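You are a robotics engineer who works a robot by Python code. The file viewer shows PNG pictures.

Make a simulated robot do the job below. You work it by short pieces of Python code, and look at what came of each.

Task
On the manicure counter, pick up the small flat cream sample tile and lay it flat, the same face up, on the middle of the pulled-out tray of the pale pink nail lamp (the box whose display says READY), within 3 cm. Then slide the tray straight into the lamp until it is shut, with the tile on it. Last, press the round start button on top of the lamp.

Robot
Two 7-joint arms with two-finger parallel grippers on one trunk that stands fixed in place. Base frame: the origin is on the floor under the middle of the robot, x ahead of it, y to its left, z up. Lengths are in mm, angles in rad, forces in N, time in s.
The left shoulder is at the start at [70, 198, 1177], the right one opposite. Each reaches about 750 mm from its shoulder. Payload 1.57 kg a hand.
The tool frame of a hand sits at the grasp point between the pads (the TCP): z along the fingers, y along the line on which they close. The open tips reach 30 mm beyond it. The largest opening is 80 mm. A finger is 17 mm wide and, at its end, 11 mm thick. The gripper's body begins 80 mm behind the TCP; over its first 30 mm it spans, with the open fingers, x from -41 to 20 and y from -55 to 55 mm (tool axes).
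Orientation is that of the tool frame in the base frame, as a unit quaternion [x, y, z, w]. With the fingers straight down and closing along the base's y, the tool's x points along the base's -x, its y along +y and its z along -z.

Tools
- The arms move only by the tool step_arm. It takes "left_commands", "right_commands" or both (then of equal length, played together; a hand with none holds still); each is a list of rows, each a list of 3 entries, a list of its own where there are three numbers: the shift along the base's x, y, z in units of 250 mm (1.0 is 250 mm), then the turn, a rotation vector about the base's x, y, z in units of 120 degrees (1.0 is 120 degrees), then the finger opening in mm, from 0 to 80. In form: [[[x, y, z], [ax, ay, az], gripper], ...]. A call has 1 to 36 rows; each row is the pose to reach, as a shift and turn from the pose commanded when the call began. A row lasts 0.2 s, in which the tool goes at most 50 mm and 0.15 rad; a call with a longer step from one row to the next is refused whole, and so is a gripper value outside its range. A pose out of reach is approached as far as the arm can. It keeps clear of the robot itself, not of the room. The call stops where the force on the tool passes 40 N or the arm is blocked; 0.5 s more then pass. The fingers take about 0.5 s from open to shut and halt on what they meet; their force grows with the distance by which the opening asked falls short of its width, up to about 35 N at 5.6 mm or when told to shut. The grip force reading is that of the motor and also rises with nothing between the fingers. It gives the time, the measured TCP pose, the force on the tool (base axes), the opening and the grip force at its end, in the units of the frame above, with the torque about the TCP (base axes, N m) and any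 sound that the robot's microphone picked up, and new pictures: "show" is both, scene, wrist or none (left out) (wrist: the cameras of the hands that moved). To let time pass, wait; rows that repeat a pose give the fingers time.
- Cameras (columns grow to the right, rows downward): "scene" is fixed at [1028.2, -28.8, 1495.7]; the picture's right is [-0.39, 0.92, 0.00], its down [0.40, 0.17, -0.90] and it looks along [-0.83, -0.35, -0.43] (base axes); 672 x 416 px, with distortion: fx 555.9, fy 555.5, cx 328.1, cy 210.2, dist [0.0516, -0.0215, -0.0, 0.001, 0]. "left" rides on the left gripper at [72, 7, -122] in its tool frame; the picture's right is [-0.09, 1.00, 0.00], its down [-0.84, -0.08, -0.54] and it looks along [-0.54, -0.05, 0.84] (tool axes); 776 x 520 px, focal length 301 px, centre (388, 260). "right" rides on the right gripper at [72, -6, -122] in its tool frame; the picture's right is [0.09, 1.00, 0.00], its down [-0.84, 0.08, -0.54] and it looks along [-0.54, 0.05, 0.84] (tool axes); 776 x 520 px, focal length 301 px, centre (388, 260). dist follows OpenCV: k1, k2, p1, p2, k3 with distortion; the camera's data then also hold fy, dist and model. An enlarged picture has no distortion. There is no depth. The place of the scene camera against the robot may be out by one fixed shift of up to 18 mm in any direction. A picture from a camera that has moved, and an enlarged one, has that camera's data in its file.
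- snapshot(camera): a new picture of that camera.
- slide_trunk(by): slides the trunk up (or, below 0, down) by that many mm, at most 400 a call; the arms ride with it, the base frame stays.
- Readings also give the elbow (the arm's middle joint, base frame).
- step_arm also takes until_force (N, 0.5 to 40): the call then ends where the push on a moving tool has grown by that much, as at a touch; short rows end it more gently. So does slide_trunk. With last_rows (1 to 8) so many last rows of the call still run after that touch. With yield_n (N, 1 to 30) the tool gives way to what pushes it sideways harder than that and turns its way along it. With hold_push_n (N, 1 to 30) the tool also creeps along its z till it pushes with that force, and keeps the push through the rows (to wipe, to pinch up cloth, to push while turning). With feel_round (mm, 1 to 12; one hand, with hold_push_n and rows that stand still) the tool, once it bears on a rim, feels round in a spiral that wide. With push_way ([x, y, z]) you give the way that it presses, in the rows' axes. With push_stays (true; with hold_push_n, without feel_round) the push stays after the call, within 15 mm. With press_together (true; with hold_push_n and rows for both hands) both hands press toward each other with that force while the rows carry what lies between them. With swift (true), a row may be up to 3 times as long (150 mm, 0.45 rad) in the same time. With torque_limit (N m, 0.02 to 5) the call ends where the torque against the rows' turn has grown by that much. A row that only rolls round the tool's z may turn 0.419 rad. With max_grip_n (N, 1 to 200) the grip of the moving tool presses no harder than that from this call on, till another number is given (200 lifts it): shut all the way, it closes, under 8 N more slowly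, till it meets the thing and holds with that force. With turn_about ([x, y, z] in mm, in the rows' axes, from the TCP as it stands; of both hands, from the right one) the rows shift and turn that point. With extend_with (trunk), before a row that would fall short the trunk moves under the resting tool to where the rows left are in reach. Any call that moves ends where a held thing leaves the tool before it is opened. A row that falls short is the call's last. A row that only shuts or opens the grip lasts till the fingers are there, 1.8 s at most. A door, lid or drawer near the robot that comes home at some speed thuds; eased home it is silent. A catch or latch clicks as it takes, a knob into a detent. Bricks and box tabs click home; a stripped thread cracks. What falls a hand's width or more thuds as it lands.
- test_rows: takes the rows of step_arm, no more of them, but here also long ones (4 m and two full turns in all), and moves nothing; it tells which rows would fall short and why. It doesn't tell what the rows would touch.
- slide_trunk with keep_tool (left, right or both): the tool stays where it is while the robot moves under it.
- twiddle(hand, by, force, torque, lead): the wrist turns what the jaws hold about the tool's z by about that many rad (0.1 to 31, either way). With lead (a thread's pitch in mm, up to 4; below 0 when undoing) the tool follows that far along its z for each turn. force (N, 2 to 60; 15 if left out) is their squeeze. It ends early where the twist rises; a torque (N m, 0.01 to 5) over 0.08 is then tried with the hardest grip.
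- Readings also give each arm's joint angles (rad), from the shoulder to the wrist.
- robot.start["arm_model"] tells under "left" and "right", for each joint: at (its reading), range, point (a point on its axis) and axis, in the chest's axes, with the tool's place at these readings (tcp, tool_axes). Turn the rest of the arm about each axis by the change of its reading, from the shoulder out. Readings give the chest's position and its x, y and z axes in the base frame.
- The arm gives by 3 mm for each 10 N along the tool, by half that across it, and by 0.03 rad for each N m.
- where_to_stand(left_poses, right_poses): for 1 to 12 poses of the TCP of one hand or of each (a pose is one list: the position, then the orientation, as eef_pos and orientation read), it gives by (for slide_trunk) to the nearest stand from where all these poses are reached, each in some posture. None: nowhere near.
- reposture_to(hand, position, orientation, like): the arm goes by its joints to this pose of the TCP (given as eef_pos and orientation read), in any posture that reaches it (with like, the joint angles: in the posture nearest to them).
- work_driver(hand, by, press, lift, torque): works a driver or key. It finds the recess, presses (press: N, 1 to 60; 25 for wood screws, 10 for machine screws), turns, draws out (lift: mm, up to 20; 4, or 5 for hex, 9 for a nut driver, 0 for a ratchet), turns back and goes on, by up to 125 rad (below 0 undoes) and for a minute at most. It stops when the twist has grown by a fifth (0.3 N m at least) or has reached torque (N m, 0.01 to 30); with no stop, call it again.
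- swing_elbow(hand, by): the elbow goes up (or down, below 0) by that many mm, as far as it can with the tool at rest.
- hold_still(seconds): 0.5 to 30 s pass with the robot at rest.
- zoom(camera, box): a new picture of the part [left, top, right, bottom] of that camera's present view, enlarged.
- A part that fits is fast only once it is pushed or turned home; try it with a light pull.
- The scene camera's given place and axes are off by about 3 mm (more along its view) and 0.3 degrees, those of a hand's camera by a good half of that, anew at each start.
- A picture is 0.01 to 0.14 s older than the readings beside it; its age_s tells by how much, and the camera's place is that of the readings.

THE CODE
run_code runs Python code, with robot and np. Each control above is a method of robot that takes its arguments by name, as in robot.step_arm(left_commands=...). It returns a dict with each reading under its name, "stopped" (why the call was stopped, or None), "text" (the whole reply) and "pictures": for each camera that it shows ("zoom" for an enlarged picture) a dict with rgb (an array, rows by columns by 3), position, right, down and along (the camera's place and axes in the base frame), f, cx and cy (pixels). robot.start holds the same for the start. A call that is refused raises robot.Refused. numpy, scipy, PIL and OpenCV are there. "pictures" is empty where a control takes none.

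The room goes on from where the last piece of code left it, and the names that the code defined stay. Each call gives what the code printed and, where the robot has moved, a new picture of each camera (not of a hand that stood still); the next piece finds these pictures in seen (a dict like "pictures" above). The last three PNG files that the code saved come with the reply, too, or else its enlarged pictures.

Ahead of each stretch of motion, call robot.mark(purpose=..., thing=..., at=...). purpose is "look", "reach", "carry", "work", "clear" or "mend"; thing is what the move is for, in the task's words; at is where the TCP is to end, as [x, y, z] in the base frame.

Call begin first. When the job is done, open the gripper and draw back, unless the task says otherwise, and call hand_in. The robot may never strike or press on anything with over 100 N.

Request:
begin()

```text
The code runs in /workdir/runs/start0.
clock: 0.0
left_eef_pos: [389.9, -19.3, 1252.2]
left_orientation: [0.001, 1.0, 0.0, -0.002]
left_force: [1.0, -1.0, -0.4]
left_ft_torque: [-0.02, 0.0, -0.01]
left_finger_gap: 80.0
left_finger_force: 0.0
left_joint angles: [2.238, 0.192, -1.36, 1.375, 2.199, -1.974, 1.388]
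left_elbow: [263.9, 219.2, 1334.3]
right_eef_pos: [251.1, -300.6, 1174.6]
right_orientation: [0.0, 1.0, 0.002, 0.001]
right_force: [0.0, 0.0, -1.5]
right_ft_torque: [-0.02, 0.0, 0.01]
right_finger_gap: 80.0
right_finger_force: 0.0
right_joint angles: [0.787, 1.906, -0.155, 2.039, -1.016, 2.011, -2.707]
right_elbow: [33.1, -437.1, 1250.6]
trunk travel left (down, up): [-750.0, 190.0]
chest position: [1.0, -2.3, 1176.0]
chest axes: [[1.0, -0.0002, -0.0017], [0.0002, 1.0, 0.0013], [0.0017, -0.0013, 1.0]]
at 0 s; pictures: scene, right, left
```

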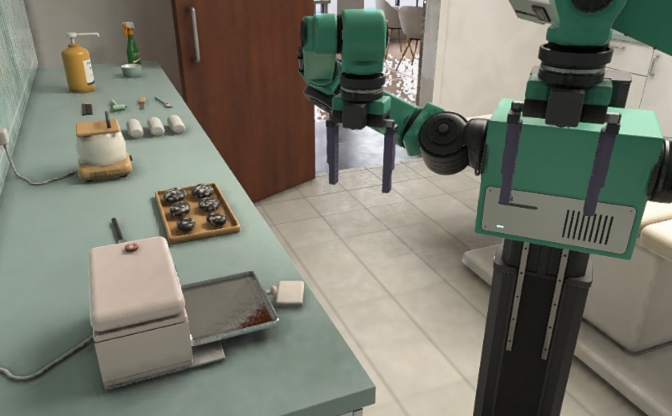

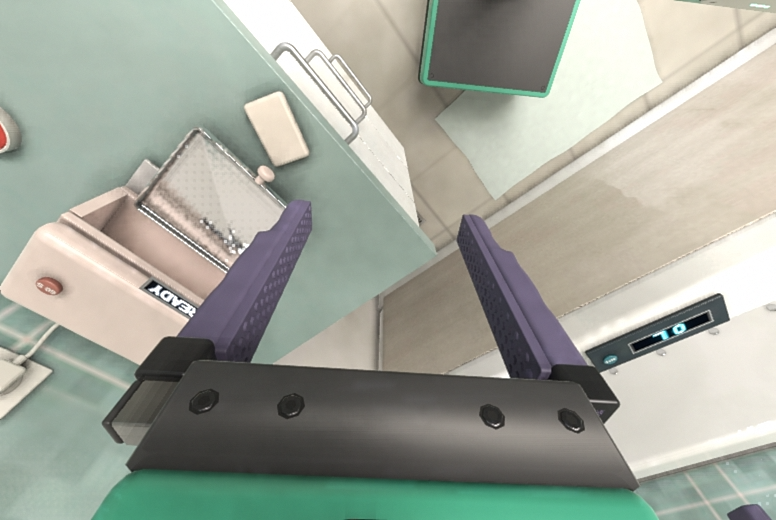

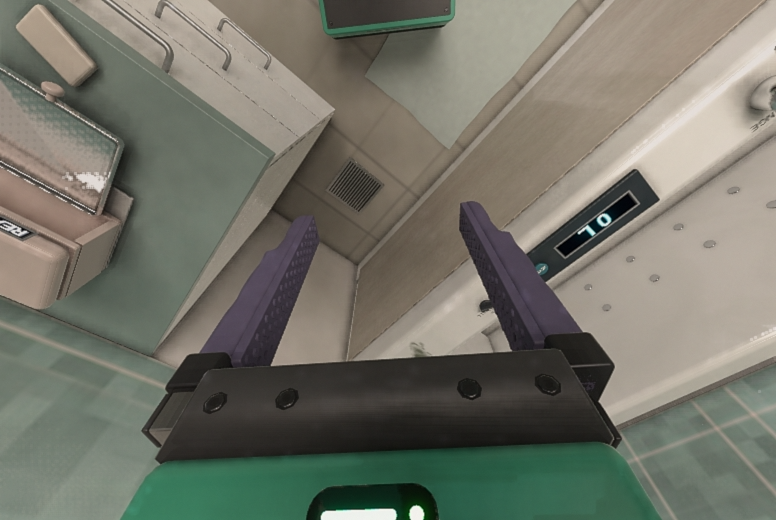

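```python
import json
from PIL import Image
S=robot.start
print(S.keys())
for k,p in S['pictures'].items():
    print(k,{a:(np.round(b,4).tolist() if isinstance(b,(np.ndarray,list)) else b) for a,b in p.items() if a!='rgb'})
print(S['arm_model'])
z1=robot.zoom(camera='scene',box=[70,200,330,400])
z2=robot.zoom(camera='right',box=[0,60,340,340])
z3=robot.zoom(camera='left',box=[0,0,260,320])
for z in (z1,z2,z3):
    p=z['pictures']['zoom'];print({a:(np.round(b,4).tolist() if isinstance(b,(np.ndarray,list)) else b) for a,b in p.items() if a!='rgb'},p['rgb'].shape)
```

```text
dict_keys(['stopped', 'text', 'clock', 'left_eef_pos', 'left_orientation', 'left_force', 'left_ft_torque', 'left_finger_gap', 'left_finger_force', 'left_joint angles', 'left_elbow', 'right_eef_pos', 'right_orientation', 'right_force', 'right_ft_torque', 'right_finger_gap', 'right_finger_force', 'right_joint angles', 'right_elbow', 'trunk travel left (down, up)', 'chest position', 'chest axes', 'pictures', 'arm_model'])
scene {'position': [1028.2, -28.8, 1495.7], 'right': [-0.3893, 0.9211, 0.0], 'down': [0.3999, 0.169, -0.9009], 'along': [-0.8298, -0.3507, -0.4341], 'f': 555.9, 'cx': 328.1, 'cy': 210.2, 'fy': 555.5, 'dist': [0.0516, -0.0215, -0.0, 0.001, 0.0], 'model': 'radial', 'age_s': 0.019}
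right {'position': [178.3, -306.7, 1296.9], 'right': [-0.0926, 0.9957, 0.0016], 'down': [0.8374, 0.077, 0.5411], 'along': [0.5386, 0.0515, -0.841], 'f': 300.6, 'cx': 388.0, 'cy': 260.0, 'age_s': 0.028}
left {'position': [317.9, -12.5, 1374.5], 'right': [0.0913, 0.9958, 0.0013], 'down': [0.8371, -0.0775, 0.5416], 'along': [0.5394, -0.0484, -0.8406], 'f': 300.6, 'cx': 388.0, 'cy': 260.0, 'age_s': 0.026}
{'left': {'at': [2.23751, 0.19251, -1.35891, 1.37514, 2.19894, -1.97484, 1.38823], 'range': [[-1.15192, 2.96706], [-0.40143, 2.56563], [-2.56563, 2.56563], [0.03491, 2.51327], [-2.86234, 2.86234], [-2.00713, 2.00713], [-3.00197, 3.00197]], 'point': [[68.0, 135.0, 0.3], [68.0, 199.9, 0.2], [125.7, 214.3, 45.7], [260.9, 221.2, 159.9], [296.9, 149.2, 211.0], [385.6, -15.6, 287.8], [385.7, -15.7, 232.8]], 'axis': [[0.0, -1.0, 0.0013], [-0.6198, 0.001, 0.7848], [-0.7703, -0.1922, -0.6081], [0.6375, -0.2073, -0.742], [-0.166, 0.9035, -0.3951], [-0.9834, -0.1816, -0.0022], [-0.0026, 0.0017, 1.0]], 'slides': [False, False, False, False, False, False, False], 'tcp': [386.1, -15.9, 77.8], 'tool_axes': [[-1.0, 0.0, -0.0026], [0.0, 1.0, -0.0017], [0.0026, -0.0017, -1.0]]}, 'right': {'at': [0.78645, 1.90642, -0.15551, 2.03907, -1.01648, 2.01097, -2.70666], 'range': [[-1.15192, 2.96706], [-0.40143, 2.56563], [-2.56563, 2.56563], [0.03491, 2.51327], [-2.86234, 2.86234], [-2.00713, 2.00713], [-3.00197, 3.00197]], 'point': [[68.0, -132.0, 0.6], [68.0, -196.9, 0.7], [50.5, -267.6, 18.2], [31.9, -434.1, 75.6], [110.9, -423.3, 127.9], [245.7, -297.3, 210.7], [245.8, -297.4, 155.7]], 'axis': [[0.0, -1.0, 0.0013], [-0.7051, -0.0009, -0.7091], [-0.2335, -0.9439, 0.2334], [-0.5522, 0.3263, 0.7672], [0.8195, 0.3813, 0.4278], [-0.4207, 0.9072, -0.0026], [0.0028, -0.0015, -1.0]], 'slides': [False, False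, False, False, False, False, False], 'tcp': [246.3, -297.6, 0.7], 'tool_axes': [[-1.0, 0.0006, -0.0028], [0.0006, 1.0, -0.0015], [0.0028, -0.0015, -1.0]]}}
{'position': [1028.2, -28.8, 1495.7], 'right': [-0.3893, 0.9211, 0.0], 'down': [0.3999, 0.169, -0.9009], 'along': [-0.8298, -0.3507, -0.4341], 'f': 1161.5, 'cx': 601.3, 'cy': 21.2, 'age_s': 0.019} (416, 672, 3)
{'position': [178.3, -306.7, 1296.9], 'right': [-0.0926, 0.9957, 0.0016], 'down': [0.8374, 0.077, 0.5411], 'along': [0.5386, 0.0515, -0.841], 'f': 558.3, 'cx': 720.6, 'cy': 371.4, 'age_s': 0.028} (520, 776, 3)
{'position': [317.9, -12.5, 1374.5], 'right': [0.0913, 0.9958, 0.0013], 'down': [0.8371, -0.0775, 0.5416], 'along': [0.5394, -0.0484, -0.8406], 'f': 488.5, 'cx': 630.5, 'cy': 422.5, 'age_s': 0.026} (520, 776, 3)
at 0 s; pictures: 002_zoom.png, 003_zoom.png, 004_zoom.png
```

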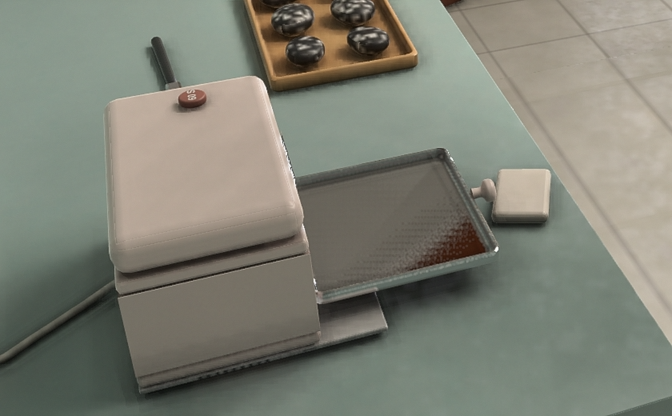

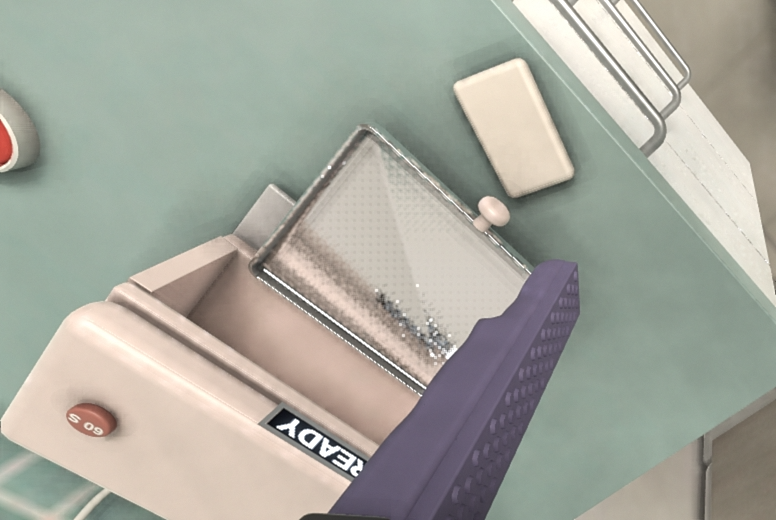

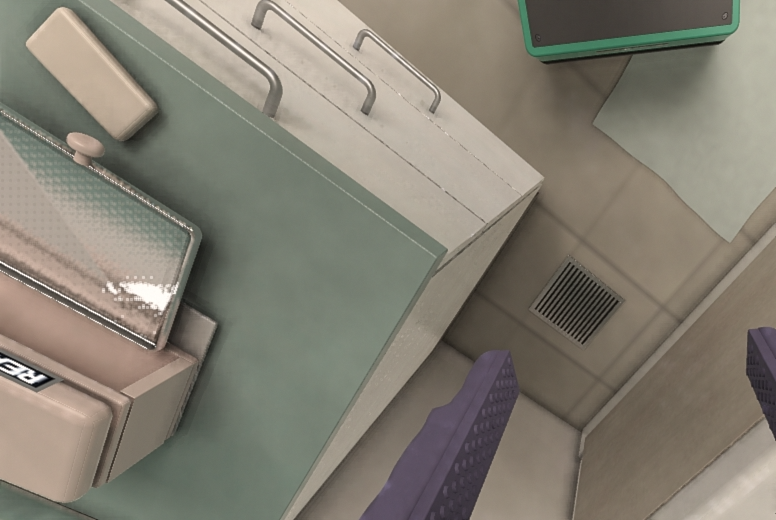

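```python
def ray(p,u,v):
    if 'dist' in p and p.get('dist') is not None:
        import cv2
        K=np.array([[p['f'],0,p['cx']],[0,p.get('fy',p['f']),p['cy']],[0,0,1]])
        x,y=cv2.undistortPoints(np.array([[[u,v]]],float),K,np.array(p['dist'],float))[0,0]
    else:
        x=(u-p['cx'])/p['f'];y=(v-p['cy'])/p['f']
    d=np.array(p['along'])+x*np.array(p['right'])+y*np.array(p['down'])
    return np.array(p['position'],float),d/np.linalg.norm(d)
def tri(*obs):
    A=np.zeros((3,3));b=np.zeros(3);R=[]
    for p,u,v in obs:
        o,d=ray(p,u,v);M=np.eye(3)-np.outer(d,d);A+=M;b+=M@o;R.append((o,M))
    X=np.linalg.solve(A,b)
    return np.round(X,1),[round(float(np.linalg.norm(M@(X-o))),1) for o,M in R]
def onz(p,u,v,z):
    o,d=ray(p,u,v);return np.round(o+d*(z-o[2])/d[2],1)
def proj(p,X):
    q=np.array(X,float)-np.array(p['position']);z=q@np.array(p['along'])
    return np.round([p['cx']+p['f']*(q@np.array(p['right']))/z,p['cy']+p['f']*(q@np.array(p['down']))/z],1)
def Z(cam,box):
    return robot.zoom(camera=cam,box=box)['pictures']['zoom']
A1,A2,A3=[z['pictures']['zoom'] for z in (z1,z2,z3)]
B1=Z('scene',[215,255,327,345])
B2=Z('right',[180,80,340,200])
B3=Z('left',[0,0,150,120])
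```

```text
at 0 s; pictures: 005_zoom.png, 006_zoom.png, 007_zoom.png
```

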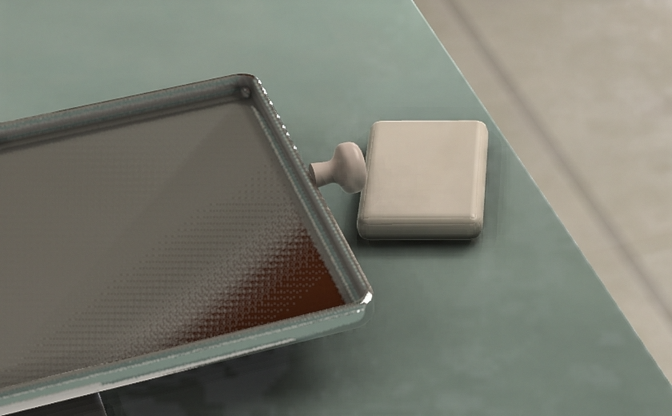

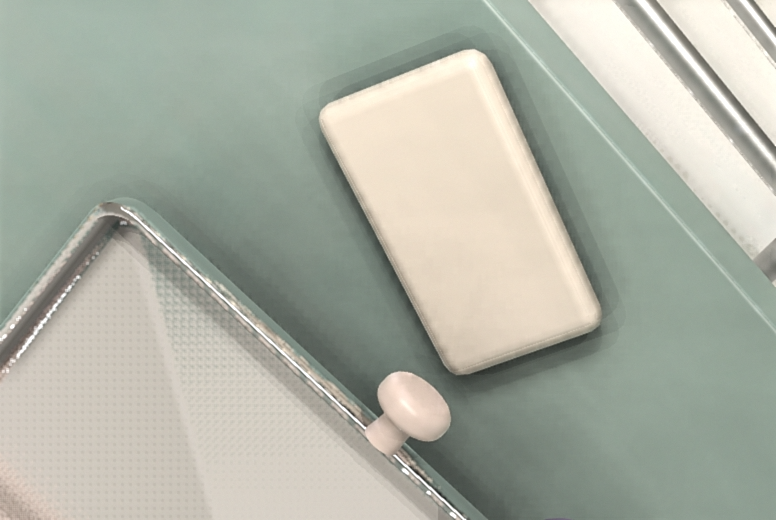

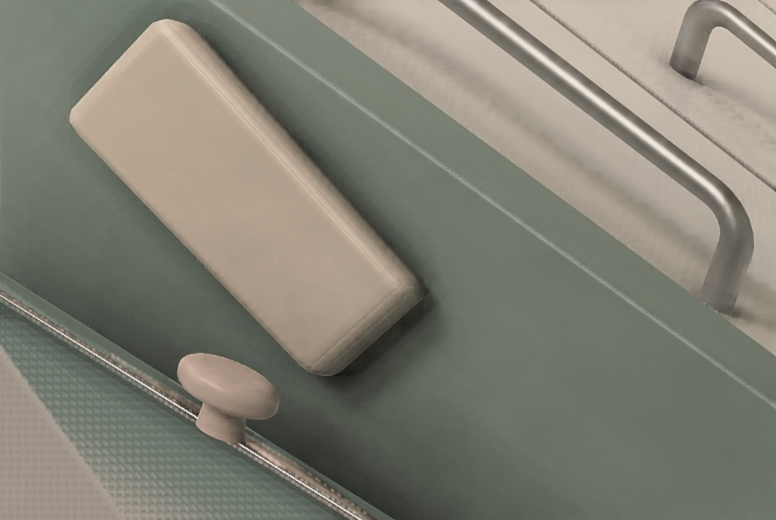

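```python
pts={'t_mm':((372,122),(319,112),(68,115)),'t_mp':((486,122),(476,52),(160,22)),'t_pm':((362,217),(452,372),(310,368)),'t_pp':((480,219),(593,315),(403,280)),
'knob':((349,167),(414,406),(228,386))}
for k,(a,b,c) in pts.items():
    print(k,tri((B1,*a),(B2,*b),(B3,*c)),tri((B2,*b),(B3,*c)),tri((B1,*a),(B2,*b)))
print('tray c -',tri((B1,252,76),(B2,113,204)))
print('tray c +',tri((B1,372,297),(A3,198,232)))
print('tray back +',tri((A1,320,296),(A3,160,347)))
print('button',tri((A1,192,96),(A2,90,420)))
P=S['pictures']
print('counter corner',tri((P['scene'],374,388),(P['right'],436,251),(P['left'],273,155)))
C1=Z('scene',[80,225,200,300]); C2=Z('right',[0,190,180,330]); C3=Z('scene',[160,290,260,380])
```

```text
t_mm (array([ 232.9, -467.7,  906.7]), [1.6, 1.4, 2.7]) (array([ 233.3, -472.2,  898.9]), [0.4, 0.4]) (array([ 231.7, -468.3,  907.8]), [0.0, 0.0])
t_mp (array([ 215.6, -424.3,  908. ]), [1.2, 2.1, 3.0]) (array([ 215.7, -428.1,  901.2]), [1.7, 1.7]) (array([ 213.5, -424.8,  908. ]), [0.3, 0.3])
t_pm (array([ 298.3, -438.3,  909.4]), [1.7, 1.8, 3.0]) (array([ 299.9, -442.7,  901.2]), [0.2, 0.2]) (array([ 297. , -439. ,  910.7]), [0.5, 0.5])
t_pp (array([ 278.9, -396.8,  907.3]), [1.7, 1.8, 2.9]) (array([ 280.2, -400.3,  899.5]), [0.3, 0.3]) (array([ 277.5, -397.6,  908.4]), [0.5, 0.5])
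knob (array([ 301.3, -441.6,  934.3]), [1.3, 1.7, 2.4]) (array([ 302.8, -445.6,  927.8]), [0.2, 0.2]) (array([ 300. , -442.1,  935. ]), [0.6, 0.6])
tray c - (array([ 254.3, -512.2,  933.5]), [1.6, 1.6])
tray c + (array([ 372.9, -391.5,  935.5]), [3.0, 3.0])
tray back + (array([ 472. , -490.9,  932.4]), [1.9, 1.9])
button (array([ 408.2, -647.8, 1039.8]), [2.1, 2.1])
counter corner (array([ 415.9, -207.8,  891.3]), [6.4, 1.3, 6.5])
at 0 s; pictures: 008_zoom.png, 009_zoom.png, 010_zoom.png
```

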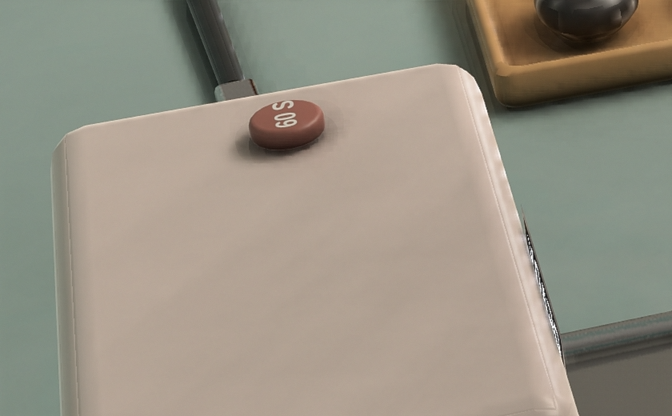

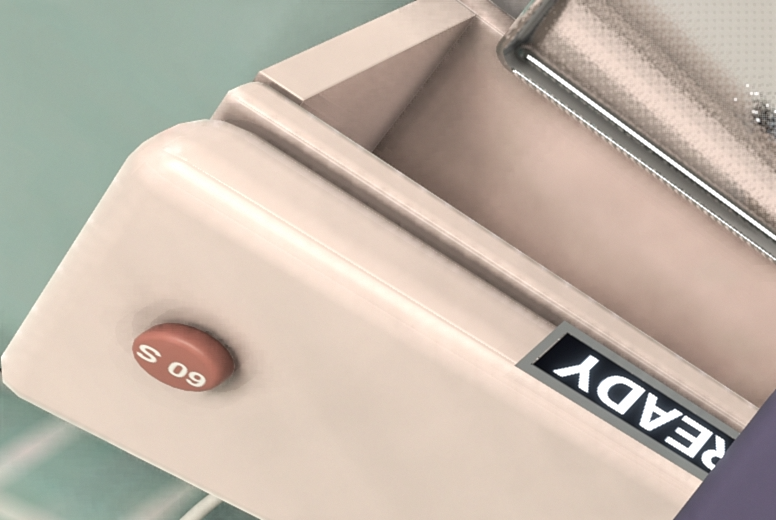

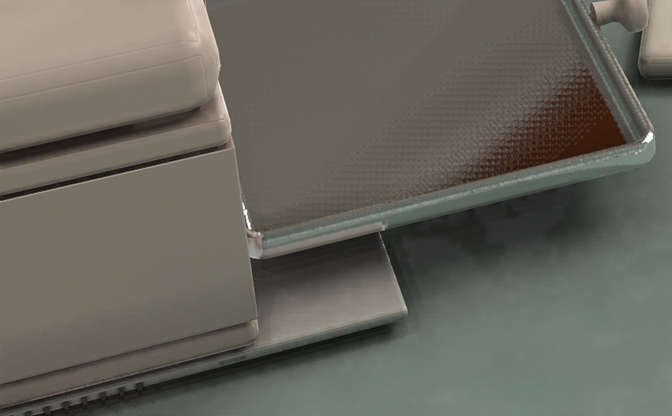

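```python
D1=Z('scene',[310,120,420,205]); D2=Z('scene',[485,140,615,230])
for nm,D,t in (('r',D1,S['right_eef_pos']),('l',D2,S['left_eef_pos'])):
    for s in (-1,1):
        for dx in (-8.5,8.5):
            print(nm,s,dx,proj(D,np.array(t)+[dx,s*40,-30]))
D3=Z('scene',[150,200,390,416])
```

```text
r -1 -8.5 [211.3 290.7]
r -1 8.5 [192.2 308.9]
r 1 -8.5 [439.5 327.5]
r 1 8.5 [423.4 346.9]
l -1 -8.5 [183.4 256.9]
l -1 8.5 [175.9 282.3]
l 1 -8.5 [519.3 308.6]
l 1 8.5 [519.1 336.3]
at 0 s; pictures: 011_zoom.png, 012_zoom.png, 013_zoom.png
```

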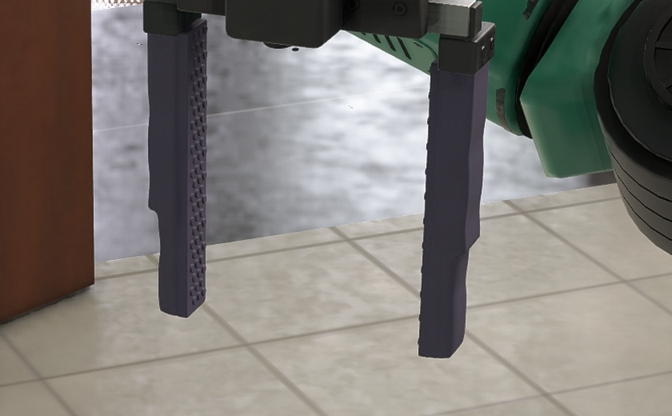

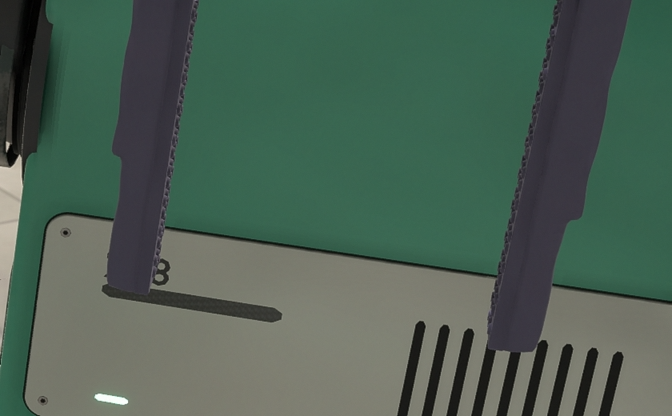

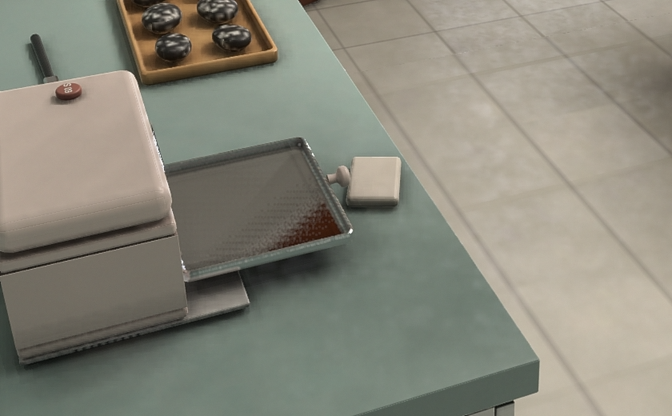

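```python
from scipy.optimize import least_squares
tr=np.array(S['right_eef_pos']);tl=np.array(S['left_eef_pos'])
known=[(D1,(186,317),tr+[8.5,-40,-30]),(D1,(419,356),tr+[8.5,40,-30]),(D2,(150,293),tl+[8.5,-40,-30]),(D2,(490,350),tl+[8.5,40,-30])]
hh=[(B1,a,tri((B2,*b),(B3,*c))[0]) for k,(a,b,c) in pts.items()]
def res(s,L,w):
    r=[]
    for (p,uv,X),ww in zip(L,w):
        o,d=ray(p,*uv);o=o+s;r+=list(ww*((np.eye(3)-np.outer(d,d))@(X-o)))
    return r
for L,w in ((known,[1]*4),(known+hh,[1]*4+[.5]*5)):
    f=least_squares(res,np.zeros(3),args=(L,w));print(f.x,np.round(np.reshape(f.fun,(-1,3)),1))
SH=f.x
def sc(p):
    q=dict(p);q['position']=np.array(p['position'])+SH;return q
for k,(a,b,c) in pts.items():
    print(k,tri((sc(B1),*a),(B2,*b),(B3,*c)))
print('tray c -',tri((sc(B1),252,76),(B2,113,204)))
print('tray c +',tri((sc(B1),372,297),(A3,198,232)))
print('tray back +',tri((sc(C3),258,238),(A3,160,347)))
print('button',tri((sc(C1),287,121),(C2,180,360)))
print('counter corner',tri((sc(D3),539,360),(P['right'],436,251),(A3,437,258)))
```

```text
[9.5886185  5.44416952 8.17402058] [[-0.   0.6 -0.5]
 [ 0.4 -1.1 -0.2]
 [-0.1  0.9  0. ]
 [-0.3 -0.4  0.7]]
[20.53783617  7.19379711 11.52934978] [[-1.4  2.8  0.5]
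 [-0.6  0.2  1.1]
 [-0.6 -0.3  1.3]
 [-1.  -2.9  1.9]
 [ 1.4  0.4 -2.2]
 [ 1.3 -0.3 -1.6]
 [ 1.6  0.2 -2.1]
 [ 1.6 -0.1 -2. ]
 [ 1.2  0.1 -1.6]]
t_mm (array([ 233.1, -470.5,  903.4]), [2.1, 0.9, 2.0])
t_mp (array([ 215.6, -426.2,  905.2]), [0.9, 1.8, 2.3])
t_pm (array([ 299.1, -440.9,  905.7]), [1.7, 0.5, 2.0])
t_pp (array([ 279.5, -398.6,  904. ]), [1.3, 0.8, 1.8])
knob (array([ 302.1, -444.2,  931. ]), [1.3, 0.6, 1.5])
tray c - (array([ 255.3, -515.7,  930.3]), [0.1, 0.1])
tray c + (array([ 373.5, -395.6,  930.4]), [2.7, 2.7])
tray back + (array([ 474.1, -498. ,  926.6]), [2.5, 2.5])
button (array([ 413. , -655. , 1037.1]), [0.3, 0.3])
counter corner (array([ 418.6, -208.7,  891. ]), [1.1, 3.7, 3.8])
at 0 s; pictures: none, as the robot has not moved
```

```python
from scipy.spatial.transform import Rotation as R
SH=np.array([13.,5.5,10.])
print('lamp top near-front corner',tri((sc(A1),298,222),(A3,108,407)))
print('wall near front top',tri((sc(C3),234,147),(A3,131,400)))
print('wall near front bottom',tri((sc(C3),257,320),(A3,194,366)))
print('foot corner',tri((sc(C3),408,312),(A3,218,324)))
for uv in ((110,102),(262,78),(300,220),(115,262)): print(onz(sc(A1),*uv,1028))
print('counter edge',onz(sc(D3),539,360,891),onz(sc(D3),300,0,891),onz(sc(D3),320,416,891))
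R0=R.from_quat([0,1,0,0])
def ori(yaw,tilt=0):
    # yaw deg about base z; tilt deg: fingers lean toward tool -x (forward)
    return R.from_euler('z',yaw,degrees=True)*R.from_euler('y',-tilt,degrees=True)*R0
print(ori(-45,30).as_matrix().round(2))
def row(p0,r0,p,r,g):
    return [((np.array(p)-p0)/250).tolist(),((r*r0.inv()).as_rotvec()/np.radians(120)).tolist(),float(g)]
p0=np.array(S['right_eef_pos']);r0=R.from_quat(S['right_orientation'])
W=[((257,-434,1010),ori(24),64),((257,-434,923),ori(24),64),((245,-420,930),ori(24),40),((245,-420,990),ori(24),40),((365,-507,990),ori(-45),40),((365,-507,953),ori(-45),40),((365,-507,1000),ori(-45),70),((275,-415,1000),ori(-45,30),0),((275,-415,950),ori(-45,30),0),((390,-535,950),ori(-45,30),0),((370,-515,1090),ori(-45,30),0),((405,-645,1090),ori(-45,25),0),((405,-645,1060),ori(-45,25),0)]
t=robot.test_rows(right_commands=[row(p0,r0,*w) for w in W]);print(t['text'])
```

```text
lamp top near-front corner (array([ 494. , -487.8, 1012.2]), [4.2, 4.2])
wall near front top (array([ 497.2, -480.4,  993.1]), [0.2, 0.2])
wall near front bottom (array([ 498.5, -478.7,  922.4]), [1.2, 1.2])
foot corner (array([ 462. , -443.6,  908.1]), [2.0, 2.0])
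[ 428.4 -723.9 1028. ]
[ 345.3 -634.2 1028. ]
[ 505.  -478.6 1028. ]
[ 591.9 -562.9 1028. ]
counter edge [ 411.4 -210.9  891. ] [-112.3 -730.1  891. ] [ 530.2 -342.7  891. ]
[[-0.61  0.71  0.35]
 [ 0.61  0.71 -0.35]
 [-0.5  -0.   -0.87]]
right hand would fall short: row 1, 2, 3, 4, 5 (row 1: joint 6, 7 at its end (1 is at the shoulder); short by 139.0 mm and 0.262 rad; another posture of the arm reaches the last pose; with extend_with the robot looks for a place from which the rows are in reach)
at 0 s; pictures: scene
```

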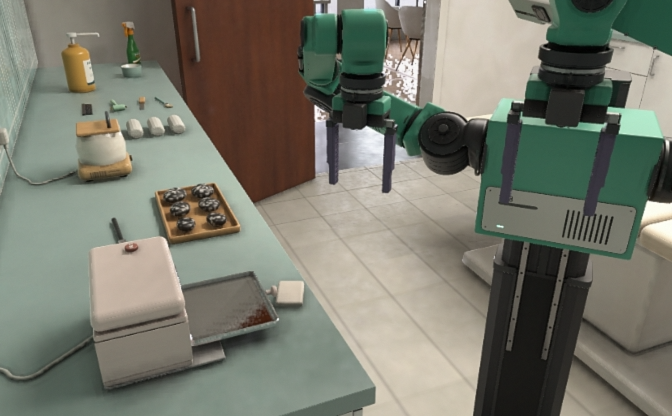

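```python
M=S['arm_model']['right'];q0=np.array(M['at']);RG=np.array(M['range']);PT=np.array(M['point']);AX=np.array(M['axis']);AX/=np.linalg.norm(AX,axis=1)[:,None]
CH=np.array(S['chest position']);CA=np.array(S['chest axes']).T
TA=R.from_matrix(np.array(M['tool_axes']).T).as_matrix()
def fk(q,dz=0):
    Rm=np.eye(3);t=np.zeros(3);ps=[]
    for i in range(7):
        ps.append(Rm@PT[i]+t)
        Ri=R.from_rotvec(AX[i]*(q[i]-q0[i])).as_matrix()
        t=t+Rm@(PT[i]-Ri@PT[i]);Rm=Rm@Ri
    f=lambda x:CA@x+CH+[0,0,dz]
    return f(Rm@np.array(M['tcp'])+t),CA@Rm@TA,[f(x) for x in ps]
print(fk(q0)[0],fk(q0)[2][3])
def ik(p,r,qi,dz=0,wm=0.02):
    def f(q):
        a,b,_=fk(q,dz)
        return np.r_[(a-p)/100,R.from_matrix(b@r.as_matrix().T).as_rotvec(),wm*(q-qi)]
    s=least_squares(f,np.clip(qi,RG[:,0]+1e-3,RG[:,1]-1e-3),bounds=(RG[:,0],RG[:,1]))
    return s.x,np.linalg.norm(s.fun[:3])*100,np.linalg.norm(s.fun[3:6])
rng=np.random.default_rng(0)
for yaw in (24,-156):
  for dz in (0,):
    print('yaw',yaw,'dz',dz)
    sol=[]
    for i in range(30):
        q,e,a=ik(np.array([257,-434,923.]),ori(yaw),rng.uniform(RG[:,0],RG[:,1]),dz,0.002)
        if e<1 and a<.01: sol.append((np.min(np.minimum(q-RG[:,0],RG[:,1]-q)),q))
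    for m,q in sorted(sol,key=lambda x:-x[0])[:10]: print(round(m,2),q.round(2),fk(q,dz)[2][3].round())
    q,e,a=ik(np.array([257,-434,923.]),ori(yaw),q0,dz,0.005);print('near',q.round(2),e,a)
```

```text
[ 247.24167 -299.95017 1175.89441] [  32.9417  -436.50466 1250.98144]
yaw 24 dz 0
0.4 [ 1.08  2.08 -1.41  1.96 -1.45  1.23  2.6 ] [ -14. -431. 1226.]
0.4 [ 1.12  2.07 -1.44  1.96 -1.47  1.24  2.6 ] [ -16. -432. 1222.]
0.39 [ 1.44  2.06 -1.63  1.95 -1.58  1.38  2.61] [ -25. -432. 1187.]
0.21 [ 1.92 -0.19  1.99  1.96 -1.77 -1.13 -2.07] [ 308. -177. 1250.]
0.21 [-0.85  0.91  1.05  1.97 -1.93  1.8   2.53] [ -24. -411. 1077.]
0.15 [2.4  0.04 2.12 2.36 1.14 0.66 0.78] [ 247. -232. 1351.]
0.14 [ 2.52  0.17  2.43  2.06 -2.59 -0.56 -1.58] [ 228. -259. 1361.]
0.14 [ 2.17 -0.12  2.05  2.38  1.37  0.89  0.68] [ 283. -195. 1308.]
0.11 [ 1.49 -0.29  1.64  1.96 -1.46 -1.51 -2.09] [ 315. -154. 1153.]
0.11 [-1.04  0.98  1.13  1.96 -1.83  1.69  2.57] [ -28. -420. 1106.]
near [ 0.05  2.45 -0.81  2.24 -1.57  0.57 -3.  ] 9.199267832219961 0.3616717161845684
yaw -156 dz 0
0.5 [ 1.21  2.07 -1.49  1.95 -1.5   1.29 -0.53] [ -19. -432. 1211.]
0.48 [ 1.67  2.08 -1.78  1.96 -1.66  1.48 -0.54] [ -28. -430. 1161.]
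0.48 [ 1.75  2.09 -1.82  1.96 -1.69  1.52 -0.54] [ -29. -429. 1152.]
0.26 [ 2.02 -0.15  2.07  1.96 -1.87 -1.03  1.1 ] [ 301. -187. 1272.]
0.14 [ 2.52  0.17  2.43  2.06 -2.59 -0.56  1.56] [ 228. -259. 1362.]
0.13 [ 1.83 -0.27  1.89  2.38  1.58  1.22 -2.49] [ 311. -158. 1230.]
0.11 [ 1.48 -0.29  1.64  1.96 -1.45 -1.52  1.05] [ 315. -154. 1152.]
0.04 [ 0.42  2.28 -0.96  2.37  1.8  -0.86  2.96] [  24. -404. 1315.]
0.03 [ 0.49  2.25 -1.    2.38  1.77 -0.9   2.97] [  17. -408. 1307.]
0.02 [ 1.68  2.13 -1.83  2.38  1.41 -1.5   2.98] [ -39. -425. 1157.]
near [ 0.42  2.23 -1.08  1.98 -1.13  0.89 -0.65] 0.002425801132342753 9.823995138615567e-05
at 0 s; pictures: none, as the robot has not moved
```

```python
W=[((254,-367,1100),ori(-78),70),((257,-434,1010),ori(-156),64),((257,-434,923),ori(-156),64),((245,-420,930),ori(-156),40),((245,-420,990),ori(-150),40),((365,-507,990),ori(-90),40),((365,-507,953),ori(-90),40),((365,-507,1000),ori(-90),70),((275,-415,1000),ori(-45,30),0),((275,-415,950),ori(-45,30),0),((390,-535,950),ori(-45,30),0),((370,-515,1090),ori(-45,30),0),((405,-645,1090),ori(-45,25),0),((405,-645,1060),ori(-45,25),0)]
t=robot.test_rows(right_commands=[row(p0,r0,*w) for w in W]);print(t['text'])
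q=q0.copy()
for w in W:
    q,e,a=ik(np.array(w[0],float),w[1],q,0,0.01);print(w[0],q.round(2),round(e,1),round(a,3),fk(q)[2][3].round())
```

```text
every row is in reach
(254, -367, 1100) [ 0.86  2.28 -0.7   2.08 -1.05  1.59 -1.78] 0.0 0.0 [ -31. -400. 1290.]
(257, -434, 1010) [ 0.63  2.35 -0.99  1.98 -1.06  1.19 -0.69] 0.0 0.0 [ -12. -394. 1313.]
(257, -434, 923) [ 0.54  2.18 -1.13  1.97 -1.2   0.96 -0.62] 0.0 0.0 [  16. -418. 1288.]
(245, -420, 930) [ 0.56  2.25 -1.14  2.06 -1.2   0.95 -0.59] 0.0 0.0 [   6. -410. 1298.]
(245, -420, 990) [ 0.65  2.36 -1.05  2.07 -1.1   1.12 -0.75] 0.0 0.0 [ -18. -392. 1312.]
(365, -507, 990) [ 0.77  1.64 -0.75  1.32 -1.53  1.6  -1.88] 0.0 0.0 [  84. -450. 1190.]
(365, -507, 953) [ 0.71  1.64 -0.82  1.32 -1.49  1.48 -1.88] 0.0 0.0 [  85. -450. 1187.]
(365, -507, 1000) [ 0.78  1.64 -0.72  1.31 -1.54  1.64 -1.88] 0.0 0.0 [  85. -450. 1190.]
(275, -415, 1000) [ 1.06  2.39 -1.15  2.43 -1.75  1.03 -2.09] 0.0 0.0 [ -69. -389. 1267.]
(275, -415, 950) [ 1.01  2.28 -1.29  2.42 -1.98  0.95 -1.93] 0.0 0.0 [ -48. -406. 1259.]
(390, -535, 950) [ 1.03  1.84 -1.23  1.68 -1.82  0.97 -2.35] 0.0 0.0 [  39. -447. 1205.]
(370, -515, 1090) [ 1.13  1.94 -0.9   1.76 -1.7   1.38 -2.46] 0.0 0.0 [  13. -440. 1221.]
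(405, -645, 1090) [ 1.3   1.51 -0.81  0.95 -1.95  1.52 -3.  ] 0.0 0.0 [ 107. -447. 1186.]
(405, -645, 1060) [ 1.21  1.56 -0.89  0.98 -1.83  1.41 -2.97] 0.0 0.0 [  97. -449. 1185.]
at 0 s; pictures: scene
```

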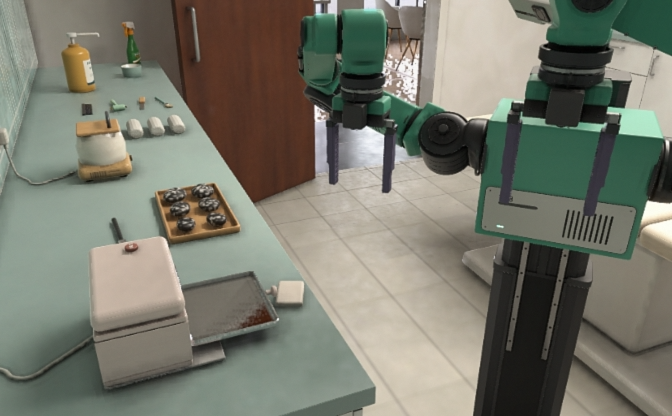

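```python
from scipy.spatial.transform import Slerp
cp=p0.copy();cr=r0;cg=80.
def path(W,vmax=35,wmax=0.135,ramp=3,blend=0.0,n=None):
    # W: list of (pos,rot,grip); returns evenly timed poses with eased ends and rounded corners
    Ps=np.array([cp]+[np.array(w[0],float) for w in W]);Rs=R.concatenate([cr]+[w[1] for w in W]);Gs=np.array([cg]+[w[2] for w in W],float)
    T=[0]
    for i in range(len(W)):
        v=W[i][3] if len(W[i])>3 else vmax
        T.append(T[-1]+max(np.linalg.norm(Ps[i+1]-Ps[i])/v,(Rs[i+1]*Rs[i].inv()).magnitude()/wmax,0.3))
    T=np.array(T);N=n or int(np.ceil(T[-1]+ramp-1))
    w=np.array([min(1,(i+1)/ramp,(N-i)/ramp) for i in range(N)]);s=np.cumsum(w)/w.sum()*T[-1];s[-1]=T[-1]
    sl=Slerp(T,Rs);out=[]
    for x in s:
        b=min(blend,x,T[-1]-x);xs=np.clip(x+np.linspace(-b,b,9),0,T[-1])
        p=np.array([np.interp(xs,T,Ps[:,k]).mean() for k in range(3)])
        out.append((p,sl(xs).mean(),float(np.interp(x,T,Gs))))
    return out
def go(poses,**kw):
    global cp,cr,cg,last
    rows=[row(cp,cr,*w) for w in poses]
    last=robot.step_arm(right_commands=rows,**kw)
    if last['stopped'] is None: cp,cr,cg=np.array(poses[-1][0],float),poses[-1][1],poses[-1][2]
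    else: cp,cr=np.array(last['right_eef_pos']),R.from_quat(last['right_orientation']);cg=poses[-1][2]
    print(last['text'])
    return last
pl=path([((256,-420,1060),ori(-105),70),((255,-434,985),ori(-156),64)],blend=3)
print(len(pl),robot.test_rows(right_commands=[row(cp,cr,*w) for w in pl])['text'])
robot.mark(purpose='reach',thing='cream sample tile',at=[255,-434,923])
go(pl);
```

```text
23 every row is in reach
clock: 5.2
left_eef_pos: [390.1, -19.4, 1252.2]
left_orientation: [0.001, 1.0, 0.001, -0.002]
left_force: [0.2, 0.5, 0.5]
left_ft_torque: [0.02, -0.02, 0.0]
left_finger_gap: 80.0
left_finger_force: 0.1
left_joint angles: [2.238, 0.19, -1.36, 1.372, 2.199, -1.977, 1.386]
left_elbow: [263.9, 219.2, 1334.3]
right_eef_pos: [253.2, -433.8, 985.2]
right_orientation: [0.978, 0.207, -0.001, -0.005]
right_force: [0.3, 0.0, -0.7]
right_ft_torque: [0.0, 0.02, 0.02]
right_finger_gap: 65.1
right_finger_force: 0.1
right_joint angles: [0.644, 2.321, -1.059, 2.004, -1.1, 1.136, -0.681]
right_elbow: [-10.9, -398.2, 1309.8]
right joints allow a turn about the tool's z of: [3.84, -2.443]
trunk travel left (down, up): [-750.0, 190.0]
chest position: [0.8, -2.5, 1175.8]
chest axes: [[1.0, 0.0, -0.0016], [0.0, 1.0, 0.0015], [0.0016, -0.0015, 1.0]]
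at 5 s; pictures: scene, right
```

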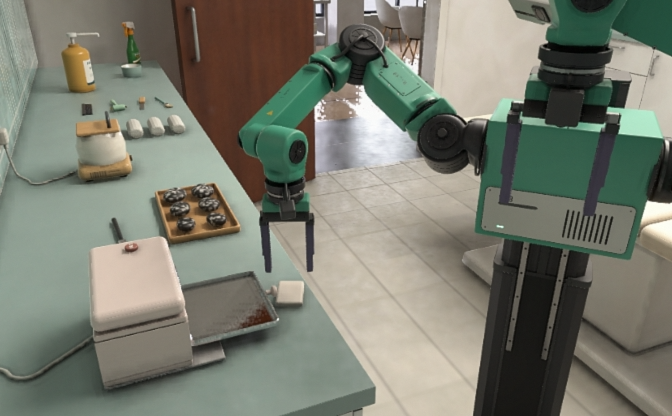

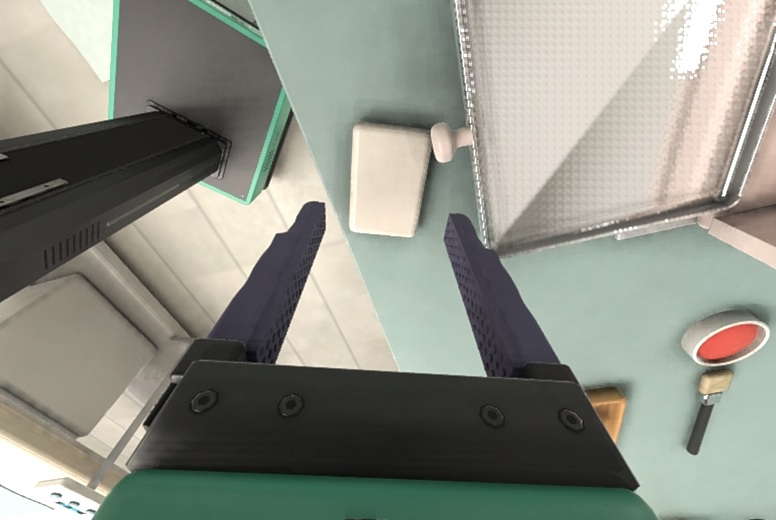

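```python
E0=seen['right']
E1=Z('right',[310,105,510,255]); E2=Z('right',[430,0,776,280]); E3=Z('scene',[235,235,335,325])
print({a:np.round(b,3) for a,b in E0.items() if a!='rgb'})
```

```text
{'position': array([ 318.2, -400.9, 1106.2]), 'right': array([ 0.489, -0.872, -0.01 ]), 'down': array([-0.732, -0.416,  0.54 ]), 'along': array([-0.475, -0.257, -0.841]), 'f': np.float64(300.6), 'cx': np.float64(388.0), 'cy': np.float64(260.0), 'age_s': np.float64(0.022)}
at 5 s; pictures: 021_zoom.png, 022_zoom.png, 023_zoom.png
```

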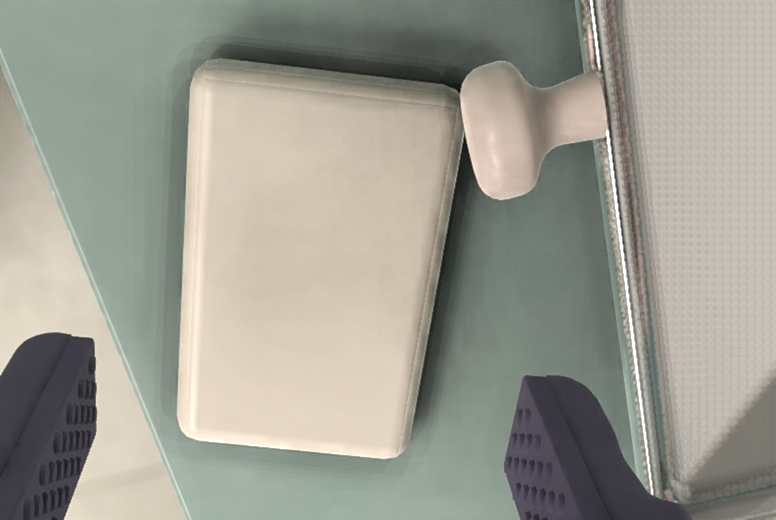

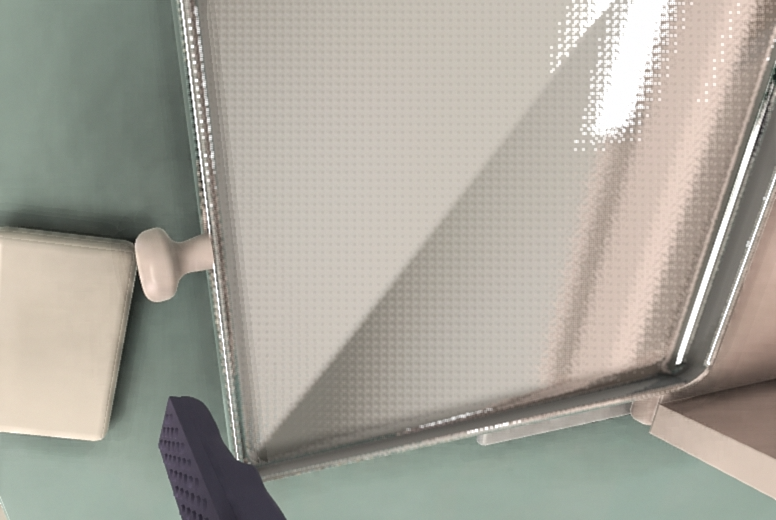

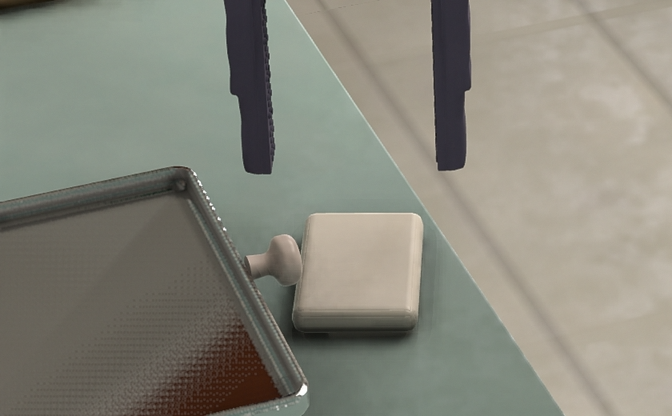

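```python
tp=np.array(last['right_eef_pos']);rr=R.from_quat(last['right_orientation'])
for s in (1,-1):
    print(s,[proj(sc(E3),tp+rr.apply([dx,s*yy,30])) for dx,yy in ((8.5,32.5),(8.5,43),(-8.5,32.5))],[proj(E1,tp+rr.apply([dx,s*yy,30])) for dx,yy in ((8.5,32.5),(8.5,43),(-8.5,32.5))])
e={'t_mm':(400,457),'t_mp':(183,437),'t_pm':(458,103),'t_pp':(195,77),'knob':(503,130)}
for k,(a,b,c) in pts.items():
    print(k,tri((sc(B1),*a),(B2,*b),(B3,*c),(E1,*e[k])),tri((sc(B1),*a),(E1,*e[k])),tri((B2,*b),(B3,*c),(E1,*e[k])))
print('bottom edge near', tri((sc(B1),476,238),(E1,208,61)))
for z in (890,892,894): print(z,onz(sc(B1),476,239,z),onz(sc(B1),365,238,z),onz(E1,208,60,z),onz(E1,450,86,z),onz(E1,0,45,z),onz(E1,190,519,z),onz(sc(B1),413,0,z),onz(sc(B1),671,385,z))
print('tray far back corner',tri((E2,706,378),(C2,503,52)))
print('tray floor back corner',tri((E2,671,366),(A2,266,257)))
print('tray floor front corner',tri((E2,258,455),(B2,124,225),(sc(B1),245,93)))
print('wall far bottom front',tri((E2,657,405),(C2,457,3)))
```

```text
1 [array([276.6, 174.6]), array([250.3, 175.1]), array([279.7, 152.2])] [array([510.7, 377.9]), array([576.5, 383.6]), array([490.6, 472.3])]
-1 [array([439.3, 171.7]), array([465.5, 171.3]), array([440. , 149.4])] [array([ 93.7, 341.6]), array([ 24.7, 335.6]), array([ 95.7, 439.8])]
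t_mm (array([ 232.9, -468.4,  906.7]), [2.4, 1.1, 3.0, 0.0]) (array([ 234.8, -467.6,  910.6]), [0.6, 0.6]) (array([ 232.7, -469.7,  902.8]), [0.6, 1.7, 1.3])
t_mp (array([ 215.4, -424.8,  908.3]), [1.4, 1.9, 3.3, 0.6]) (array([ 215.6, -424.7,  909.9]), [0.3, 0.3]) (array([ 215.2, -425.6,  905.7]), [1.5, 2.8, 1.4])
t_pm (array([ 298.7, -439.1,  908.9]), [2.3, 1.5, 3.0, 0.7]) (array([ 299.8, -438.6,  912.4]), [0.2, 0.2]) (array([ 299.3, -440.9,  903.5]), [1.1, 0.6, 0.9])
t_pp (array([ 279.3, -396.9,  907.3]), [1.9, 2.0, 2.7, 0.9]) (array([ 280.6, -396.5,  910.6]), [0.1, 0.1]) (array([ 279.6, -397.7,  903.4]), [1.7, 1.1, 1.3])
knob (array([ 301.6, -442.4,  934. ]), [1.8, 1.3, 2.5, 0.3]) (array([ 302.2, -442. ,  936.6]), [0.1, 0.1]) (array([ 302.1, -444.1,  929.6]), [0.6, 0.9, 0.8])
bottom edge near (array([ 282.7, -397.3,  902.7]), [0.0, 0.0])
890 [ 267.4 -404.9  890. ] [ 284.3 -446.6  890. ] [ 280.6 -396.9  890. ] [ 299.4 -439.7  890. ] [ 263.6 -361.4  890. ] [ 186.  -438.6  890. ] [ 106.3 -514.2  890. ] [ 322.5 -298.4  890. ]
892 [ 269.9 -403.6  892. ] [ 286.8 -445.2  892. ] [ 281. -397.  892.] [ 299.5 -439.3  892. ] [ 264.1 -361.7  892. ] [ 187.2 -438.2  892. ] [ 109.3 -512.6  892. ] [ 324.8 -297.5  892. ]
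894 [ 272.5 -402.4  894. ] [ 289.2 -443.8  894. ] [ 281.3 -397.   894. ] [ 299.7 -438.9  894. ] [ 264.7 -362.1  894. ] [ 188.4 -437.9  894. ] [ 112.4 -511.   894. ] [ 327.2 -296.6  894. ]
tray far back corner (array([ 359.5, -619.8,  929.7]), [2.0, 2.0])
tray floor back corner (array([ 358. , -619.1,  916.7]), [3.5, 3.5])
tray floor front corner (array([ 262.2, -514. ,  928.6]), [2.7, 1.8, 1.5])
wall far bottom front (array([ 351.6, -649. ,  904.5]), [0.1, 0.1])
at 5 s; pictures: none, as the robot has not moved
```

```python
def adj(p,x):
    # x: shift (cam axes), small rotation (cam axes)
    q=dict(p);B=np.array([p['right'],p['down'],p['along']],float).T
    q['position']=np.array(p['position'])+B@x[:3]
    B2_=B@R.from_rotvec(x[3:6]).as_matrix();q['right'],q['down'],q['along']=B2_.T
    return q
def pj(p,X):
    q=np.array(X,float)-np.array(p['position']);z=q@np.array(p['along'])
    return np.array([p['cx']+p['f']*(q@np.array(p['right']))/z,p['cy']+p['f']*(q@np.array(p['down']))/z]),z
KN=[('s',p,uv,X) for p,uv,X in known]
KN+=[('s',E3,(259,173),tp+rr.apply([8.5,38,30])),('s',E3,(450.5,169.5),tp+rr.apply([8.5,-38,30])),
     ('r',E1,(310,357),tp+rr.apply([8.5,0,30]))]
UN=[[('s',B1,a),('r',B2,b),('l',B3,c),('r',E1,e[k])] for k,(a,b,c) in pts.items()]
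UN+=[[('s',C1,(287,121)),('r',C2,(180,360))],[('s',C3,(234,147)),('l',A3,(131,400))],[('s',D3,(539,360)),('r',P['right'],(436,251)),('l',A3,(437,258))]]
ix={'s':0,'r':6,'l':12}
def bres(x):
    r=list(x[:3]/12)+list(x[3:6]/np.radians(.25))
    for o in (6,12): r+=list(x[o:o+3]/1.3)+list(x[o+3:o+6]/np.radians(.15))
    for c,p,uv,X in KN:
        u,z=pj(adj(p,x[ix[c]:ix[c]+6]),X);r+=list((u-uv)*z/p['f']/0.6)
    for j,L in enumerate(UN):
        X=x[18+3*j:21+3*j]
        for c,p,uv in L:
            u,z=pj(adj(p,x[ix[c]:ix[c]+6]),X);r+=list((u-uv)*z/p['f']/(1.0 if j<7 else 3))
    return r
x0=np.r_[np.zeros(18),np.concatenate([tri(*[(p,*uv) for c,p,uv in L])[0] for L in UN])]
f=least_squares(bres,x0,x_scale='jac');XB=f.x
print(XB[:18].reshape(3,6).round(4));print(XB[18:].reshape(-1,3).round(1));print(np.round(f.fun,1))
sc=lambda p:adj(p,XB[:6]);rc=lambda p:adj(p,XB[6:12]);lc=lambda p:adj(p,XB[12:18])
print('bottom edge near', tri((sc(B1),476,238),(rc(E1),208,61)),tri((sc(B1),365,238),(rc(E1),450,86)))
for z in (894,897,900): 
    a,b=onz(rc(E1),0,45,z),onz(rc(E1),190,519,z);c,d=onz(sc(B1),413,0,z),onz(sc(B1),671,385,z)
    n=np.cross(d-c,[0,0,1]);n/=np.linalg.norm(n);print(z,(a-c)@n,(b-c)@n)
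```

```text
[[ 2.29420e+00 -6.57870e+00 -1.33811e+01 -4.70000e-03 -1.20000e-03
   1.90000e-03]
 [-8.55800e-01  1.36600e-01  1.52790e+00 -1.00000e-03  1.90000e-03
   8.00000e-04]
 [-7.32300e-01 -5.05500e-01 -8.80400e-01  3.10000e-03 -2.10000e-03
  -1.50000e-03]]
[[ 232.7 -467.8  907.9]
 [ 215.2 -424.6  909.1]
 [ 298.1 -438.7  910. ]
 [ 278.7 -396.8  908.2]
 [ 300.9 -441.9  935.2]
 [ 410.3 -649.3 1039.8]
 [ 494.8 -481.1  993.6]
 [ 416.3 -209.   895.1]]
[ 0.2 -0.5 -1.1 -1.1 -0.3  0.4 -0.7  0.1  1.2 -0.4  0.7  0.3 -0.6 -0.4
 -0.7  1.2 -0.8 -0.6  1.1  0.3 -1.8 -0.5  1.4  0.8 -0.7 -0.7  0.7  0.2
  0.2  0.1 -0.6 -0.2  0.6  0.3 -0.3 -0.2 -0.3  0.4 -0.  -0.  -0.8 -0.3
 -0.2  0.5  0.3 -1.1 -0.3 -0.6  0.1  0.6  0.5 -0.2 -0.7  0.6 -0.2  0.2
 -0.4  0.3  0.9  0.1 -0.4  0.3 -0.1  0.6 -0.1  0.1  0.2 -0.1 -0.2  0.1
 -0.1 -0.  -0.2 -0.3  0.2 -0.1 -0.7 -1.   0.8 -0.4 -0.   0.3 -0.1  0.9
 -0.1 -1. ]
bottom edge near (array([ 281.3, -397.3,  901. ]), [0.1, 0.1]) (array([ 299.2, -437.4,  901.8]), [0.1, 0.1])
894 2.0839278293970347 1.6046576651242175
897 1.561979608559893 1.129833252911344
900 0.9437594660508501 0.466928478490735
at 5 s; pictures: none, as the robot has not moved
```

```python
robot.mark(purpose='reach',thing='cream sample tile',at=[256,-432.5,932])
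go(path([((256.3,-432.6,965),ori(-156.2),64),((256.3,-432.6,932),ori(-156.2),64)],vmax=9,ramp=2,blend=1),until_force=5)
if last['stopped'] is None:
    go([(cp,cr,0)],max_grip_n=15)
F1=Z('scene',[240,250,330,330])
```

```text
clock: 8.5
left_eef_pos: [390.0, -19.3, 1252.3]
left_orientation: [0.001, 1.0, 0.001, -0.002]
left_force: [-0.2, 0.4, -0.5]
left_ft_torque: [0.02, -0.01, 0.01]
left_finger_gap: 80.0
left_finger_force: 0.0
left_joint angles: [2.238, 0.19, -1.36, 1.372, 2.199, -1.977, 1.386]
left_elbow: [263.9, 219.2, 1334.3]
right_eef_pos: [253.9, -430.5, 933.5]
right_orientation: [0.978, 0.208, -0.001, -0.005]
right_force: [0.2, -0.8, 0.6]
right_ft_torque: [-0.01, -0.03, 0.0]
right_finger_gap: 65.1
right_finger_force: 0.1
right_joint angles: [0.583, 2.224, -1.138, 1.998, -1.189, 0.993, -0.63]
right_elbow: [10.3, -412.3, 1293.7]
right joints allow a turn about the tool's z of: [4.014, -2.443]
trunk travel left (down, up): [-750.0, 190.0]
chest position: [0.8, -2.4, 1175.8]
chest axes: [[1.0, 0.0, -0.0016], [0.0, 1.0, 0.0014], [0.0016, -0.0014, 1.0]]
clock: 9.9
left_eef_pos: [390.2, -19.5, 1252.2]
left_orientation: [0.001, 1.0, 0.001, -0.002]
left_force: [0.1, 0.8, -0.4]
left_mean force: [-0.03, -0.06, -0.02]
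left_ft_torque: [0.0, 0.0, -0.01]
left_finger_gap: 80.0
left_finger_force: 0.0
left_joint angles: [2.238, 0.19, -1.36, 1.37, 2.199, -1.977, 1.386]
left_elbow: [263.9, 219.2, 1334.3]
right_eef_pos: [254.6, -431.8, 934.1]
right_orientation: [0.979, 0.204, -0.002, -0.003]
right_force: [-0.7, 0.4, 0.5]
right_mean force: [-0.07, -0.06, 0.39]
right_ft_torque: [-0.04, -0.05, -0.02]
right_finger_gap: 49.7
right_finger_force: 13.4
right_joint angles: [0.579, 2.224, -1.134, 2.002, -1.19, 0.993, -0.618]
right_elbow: [5.4, -411.0, 1293.9]
right joints allow a turn about the tool's z of: [4.014, -2.443]
trunk travel left (down, up): [-750.0, 190.0]
chest position: [0.9, -2.6, 1175.8]
chest axes: [[1.0, 0.0, -0.0017], [0.0, 1.0, 0.0015], [0.0017, -0.0015, 1.0]]
at 10 s; pictures: scene, right, 026_zoom.png
```

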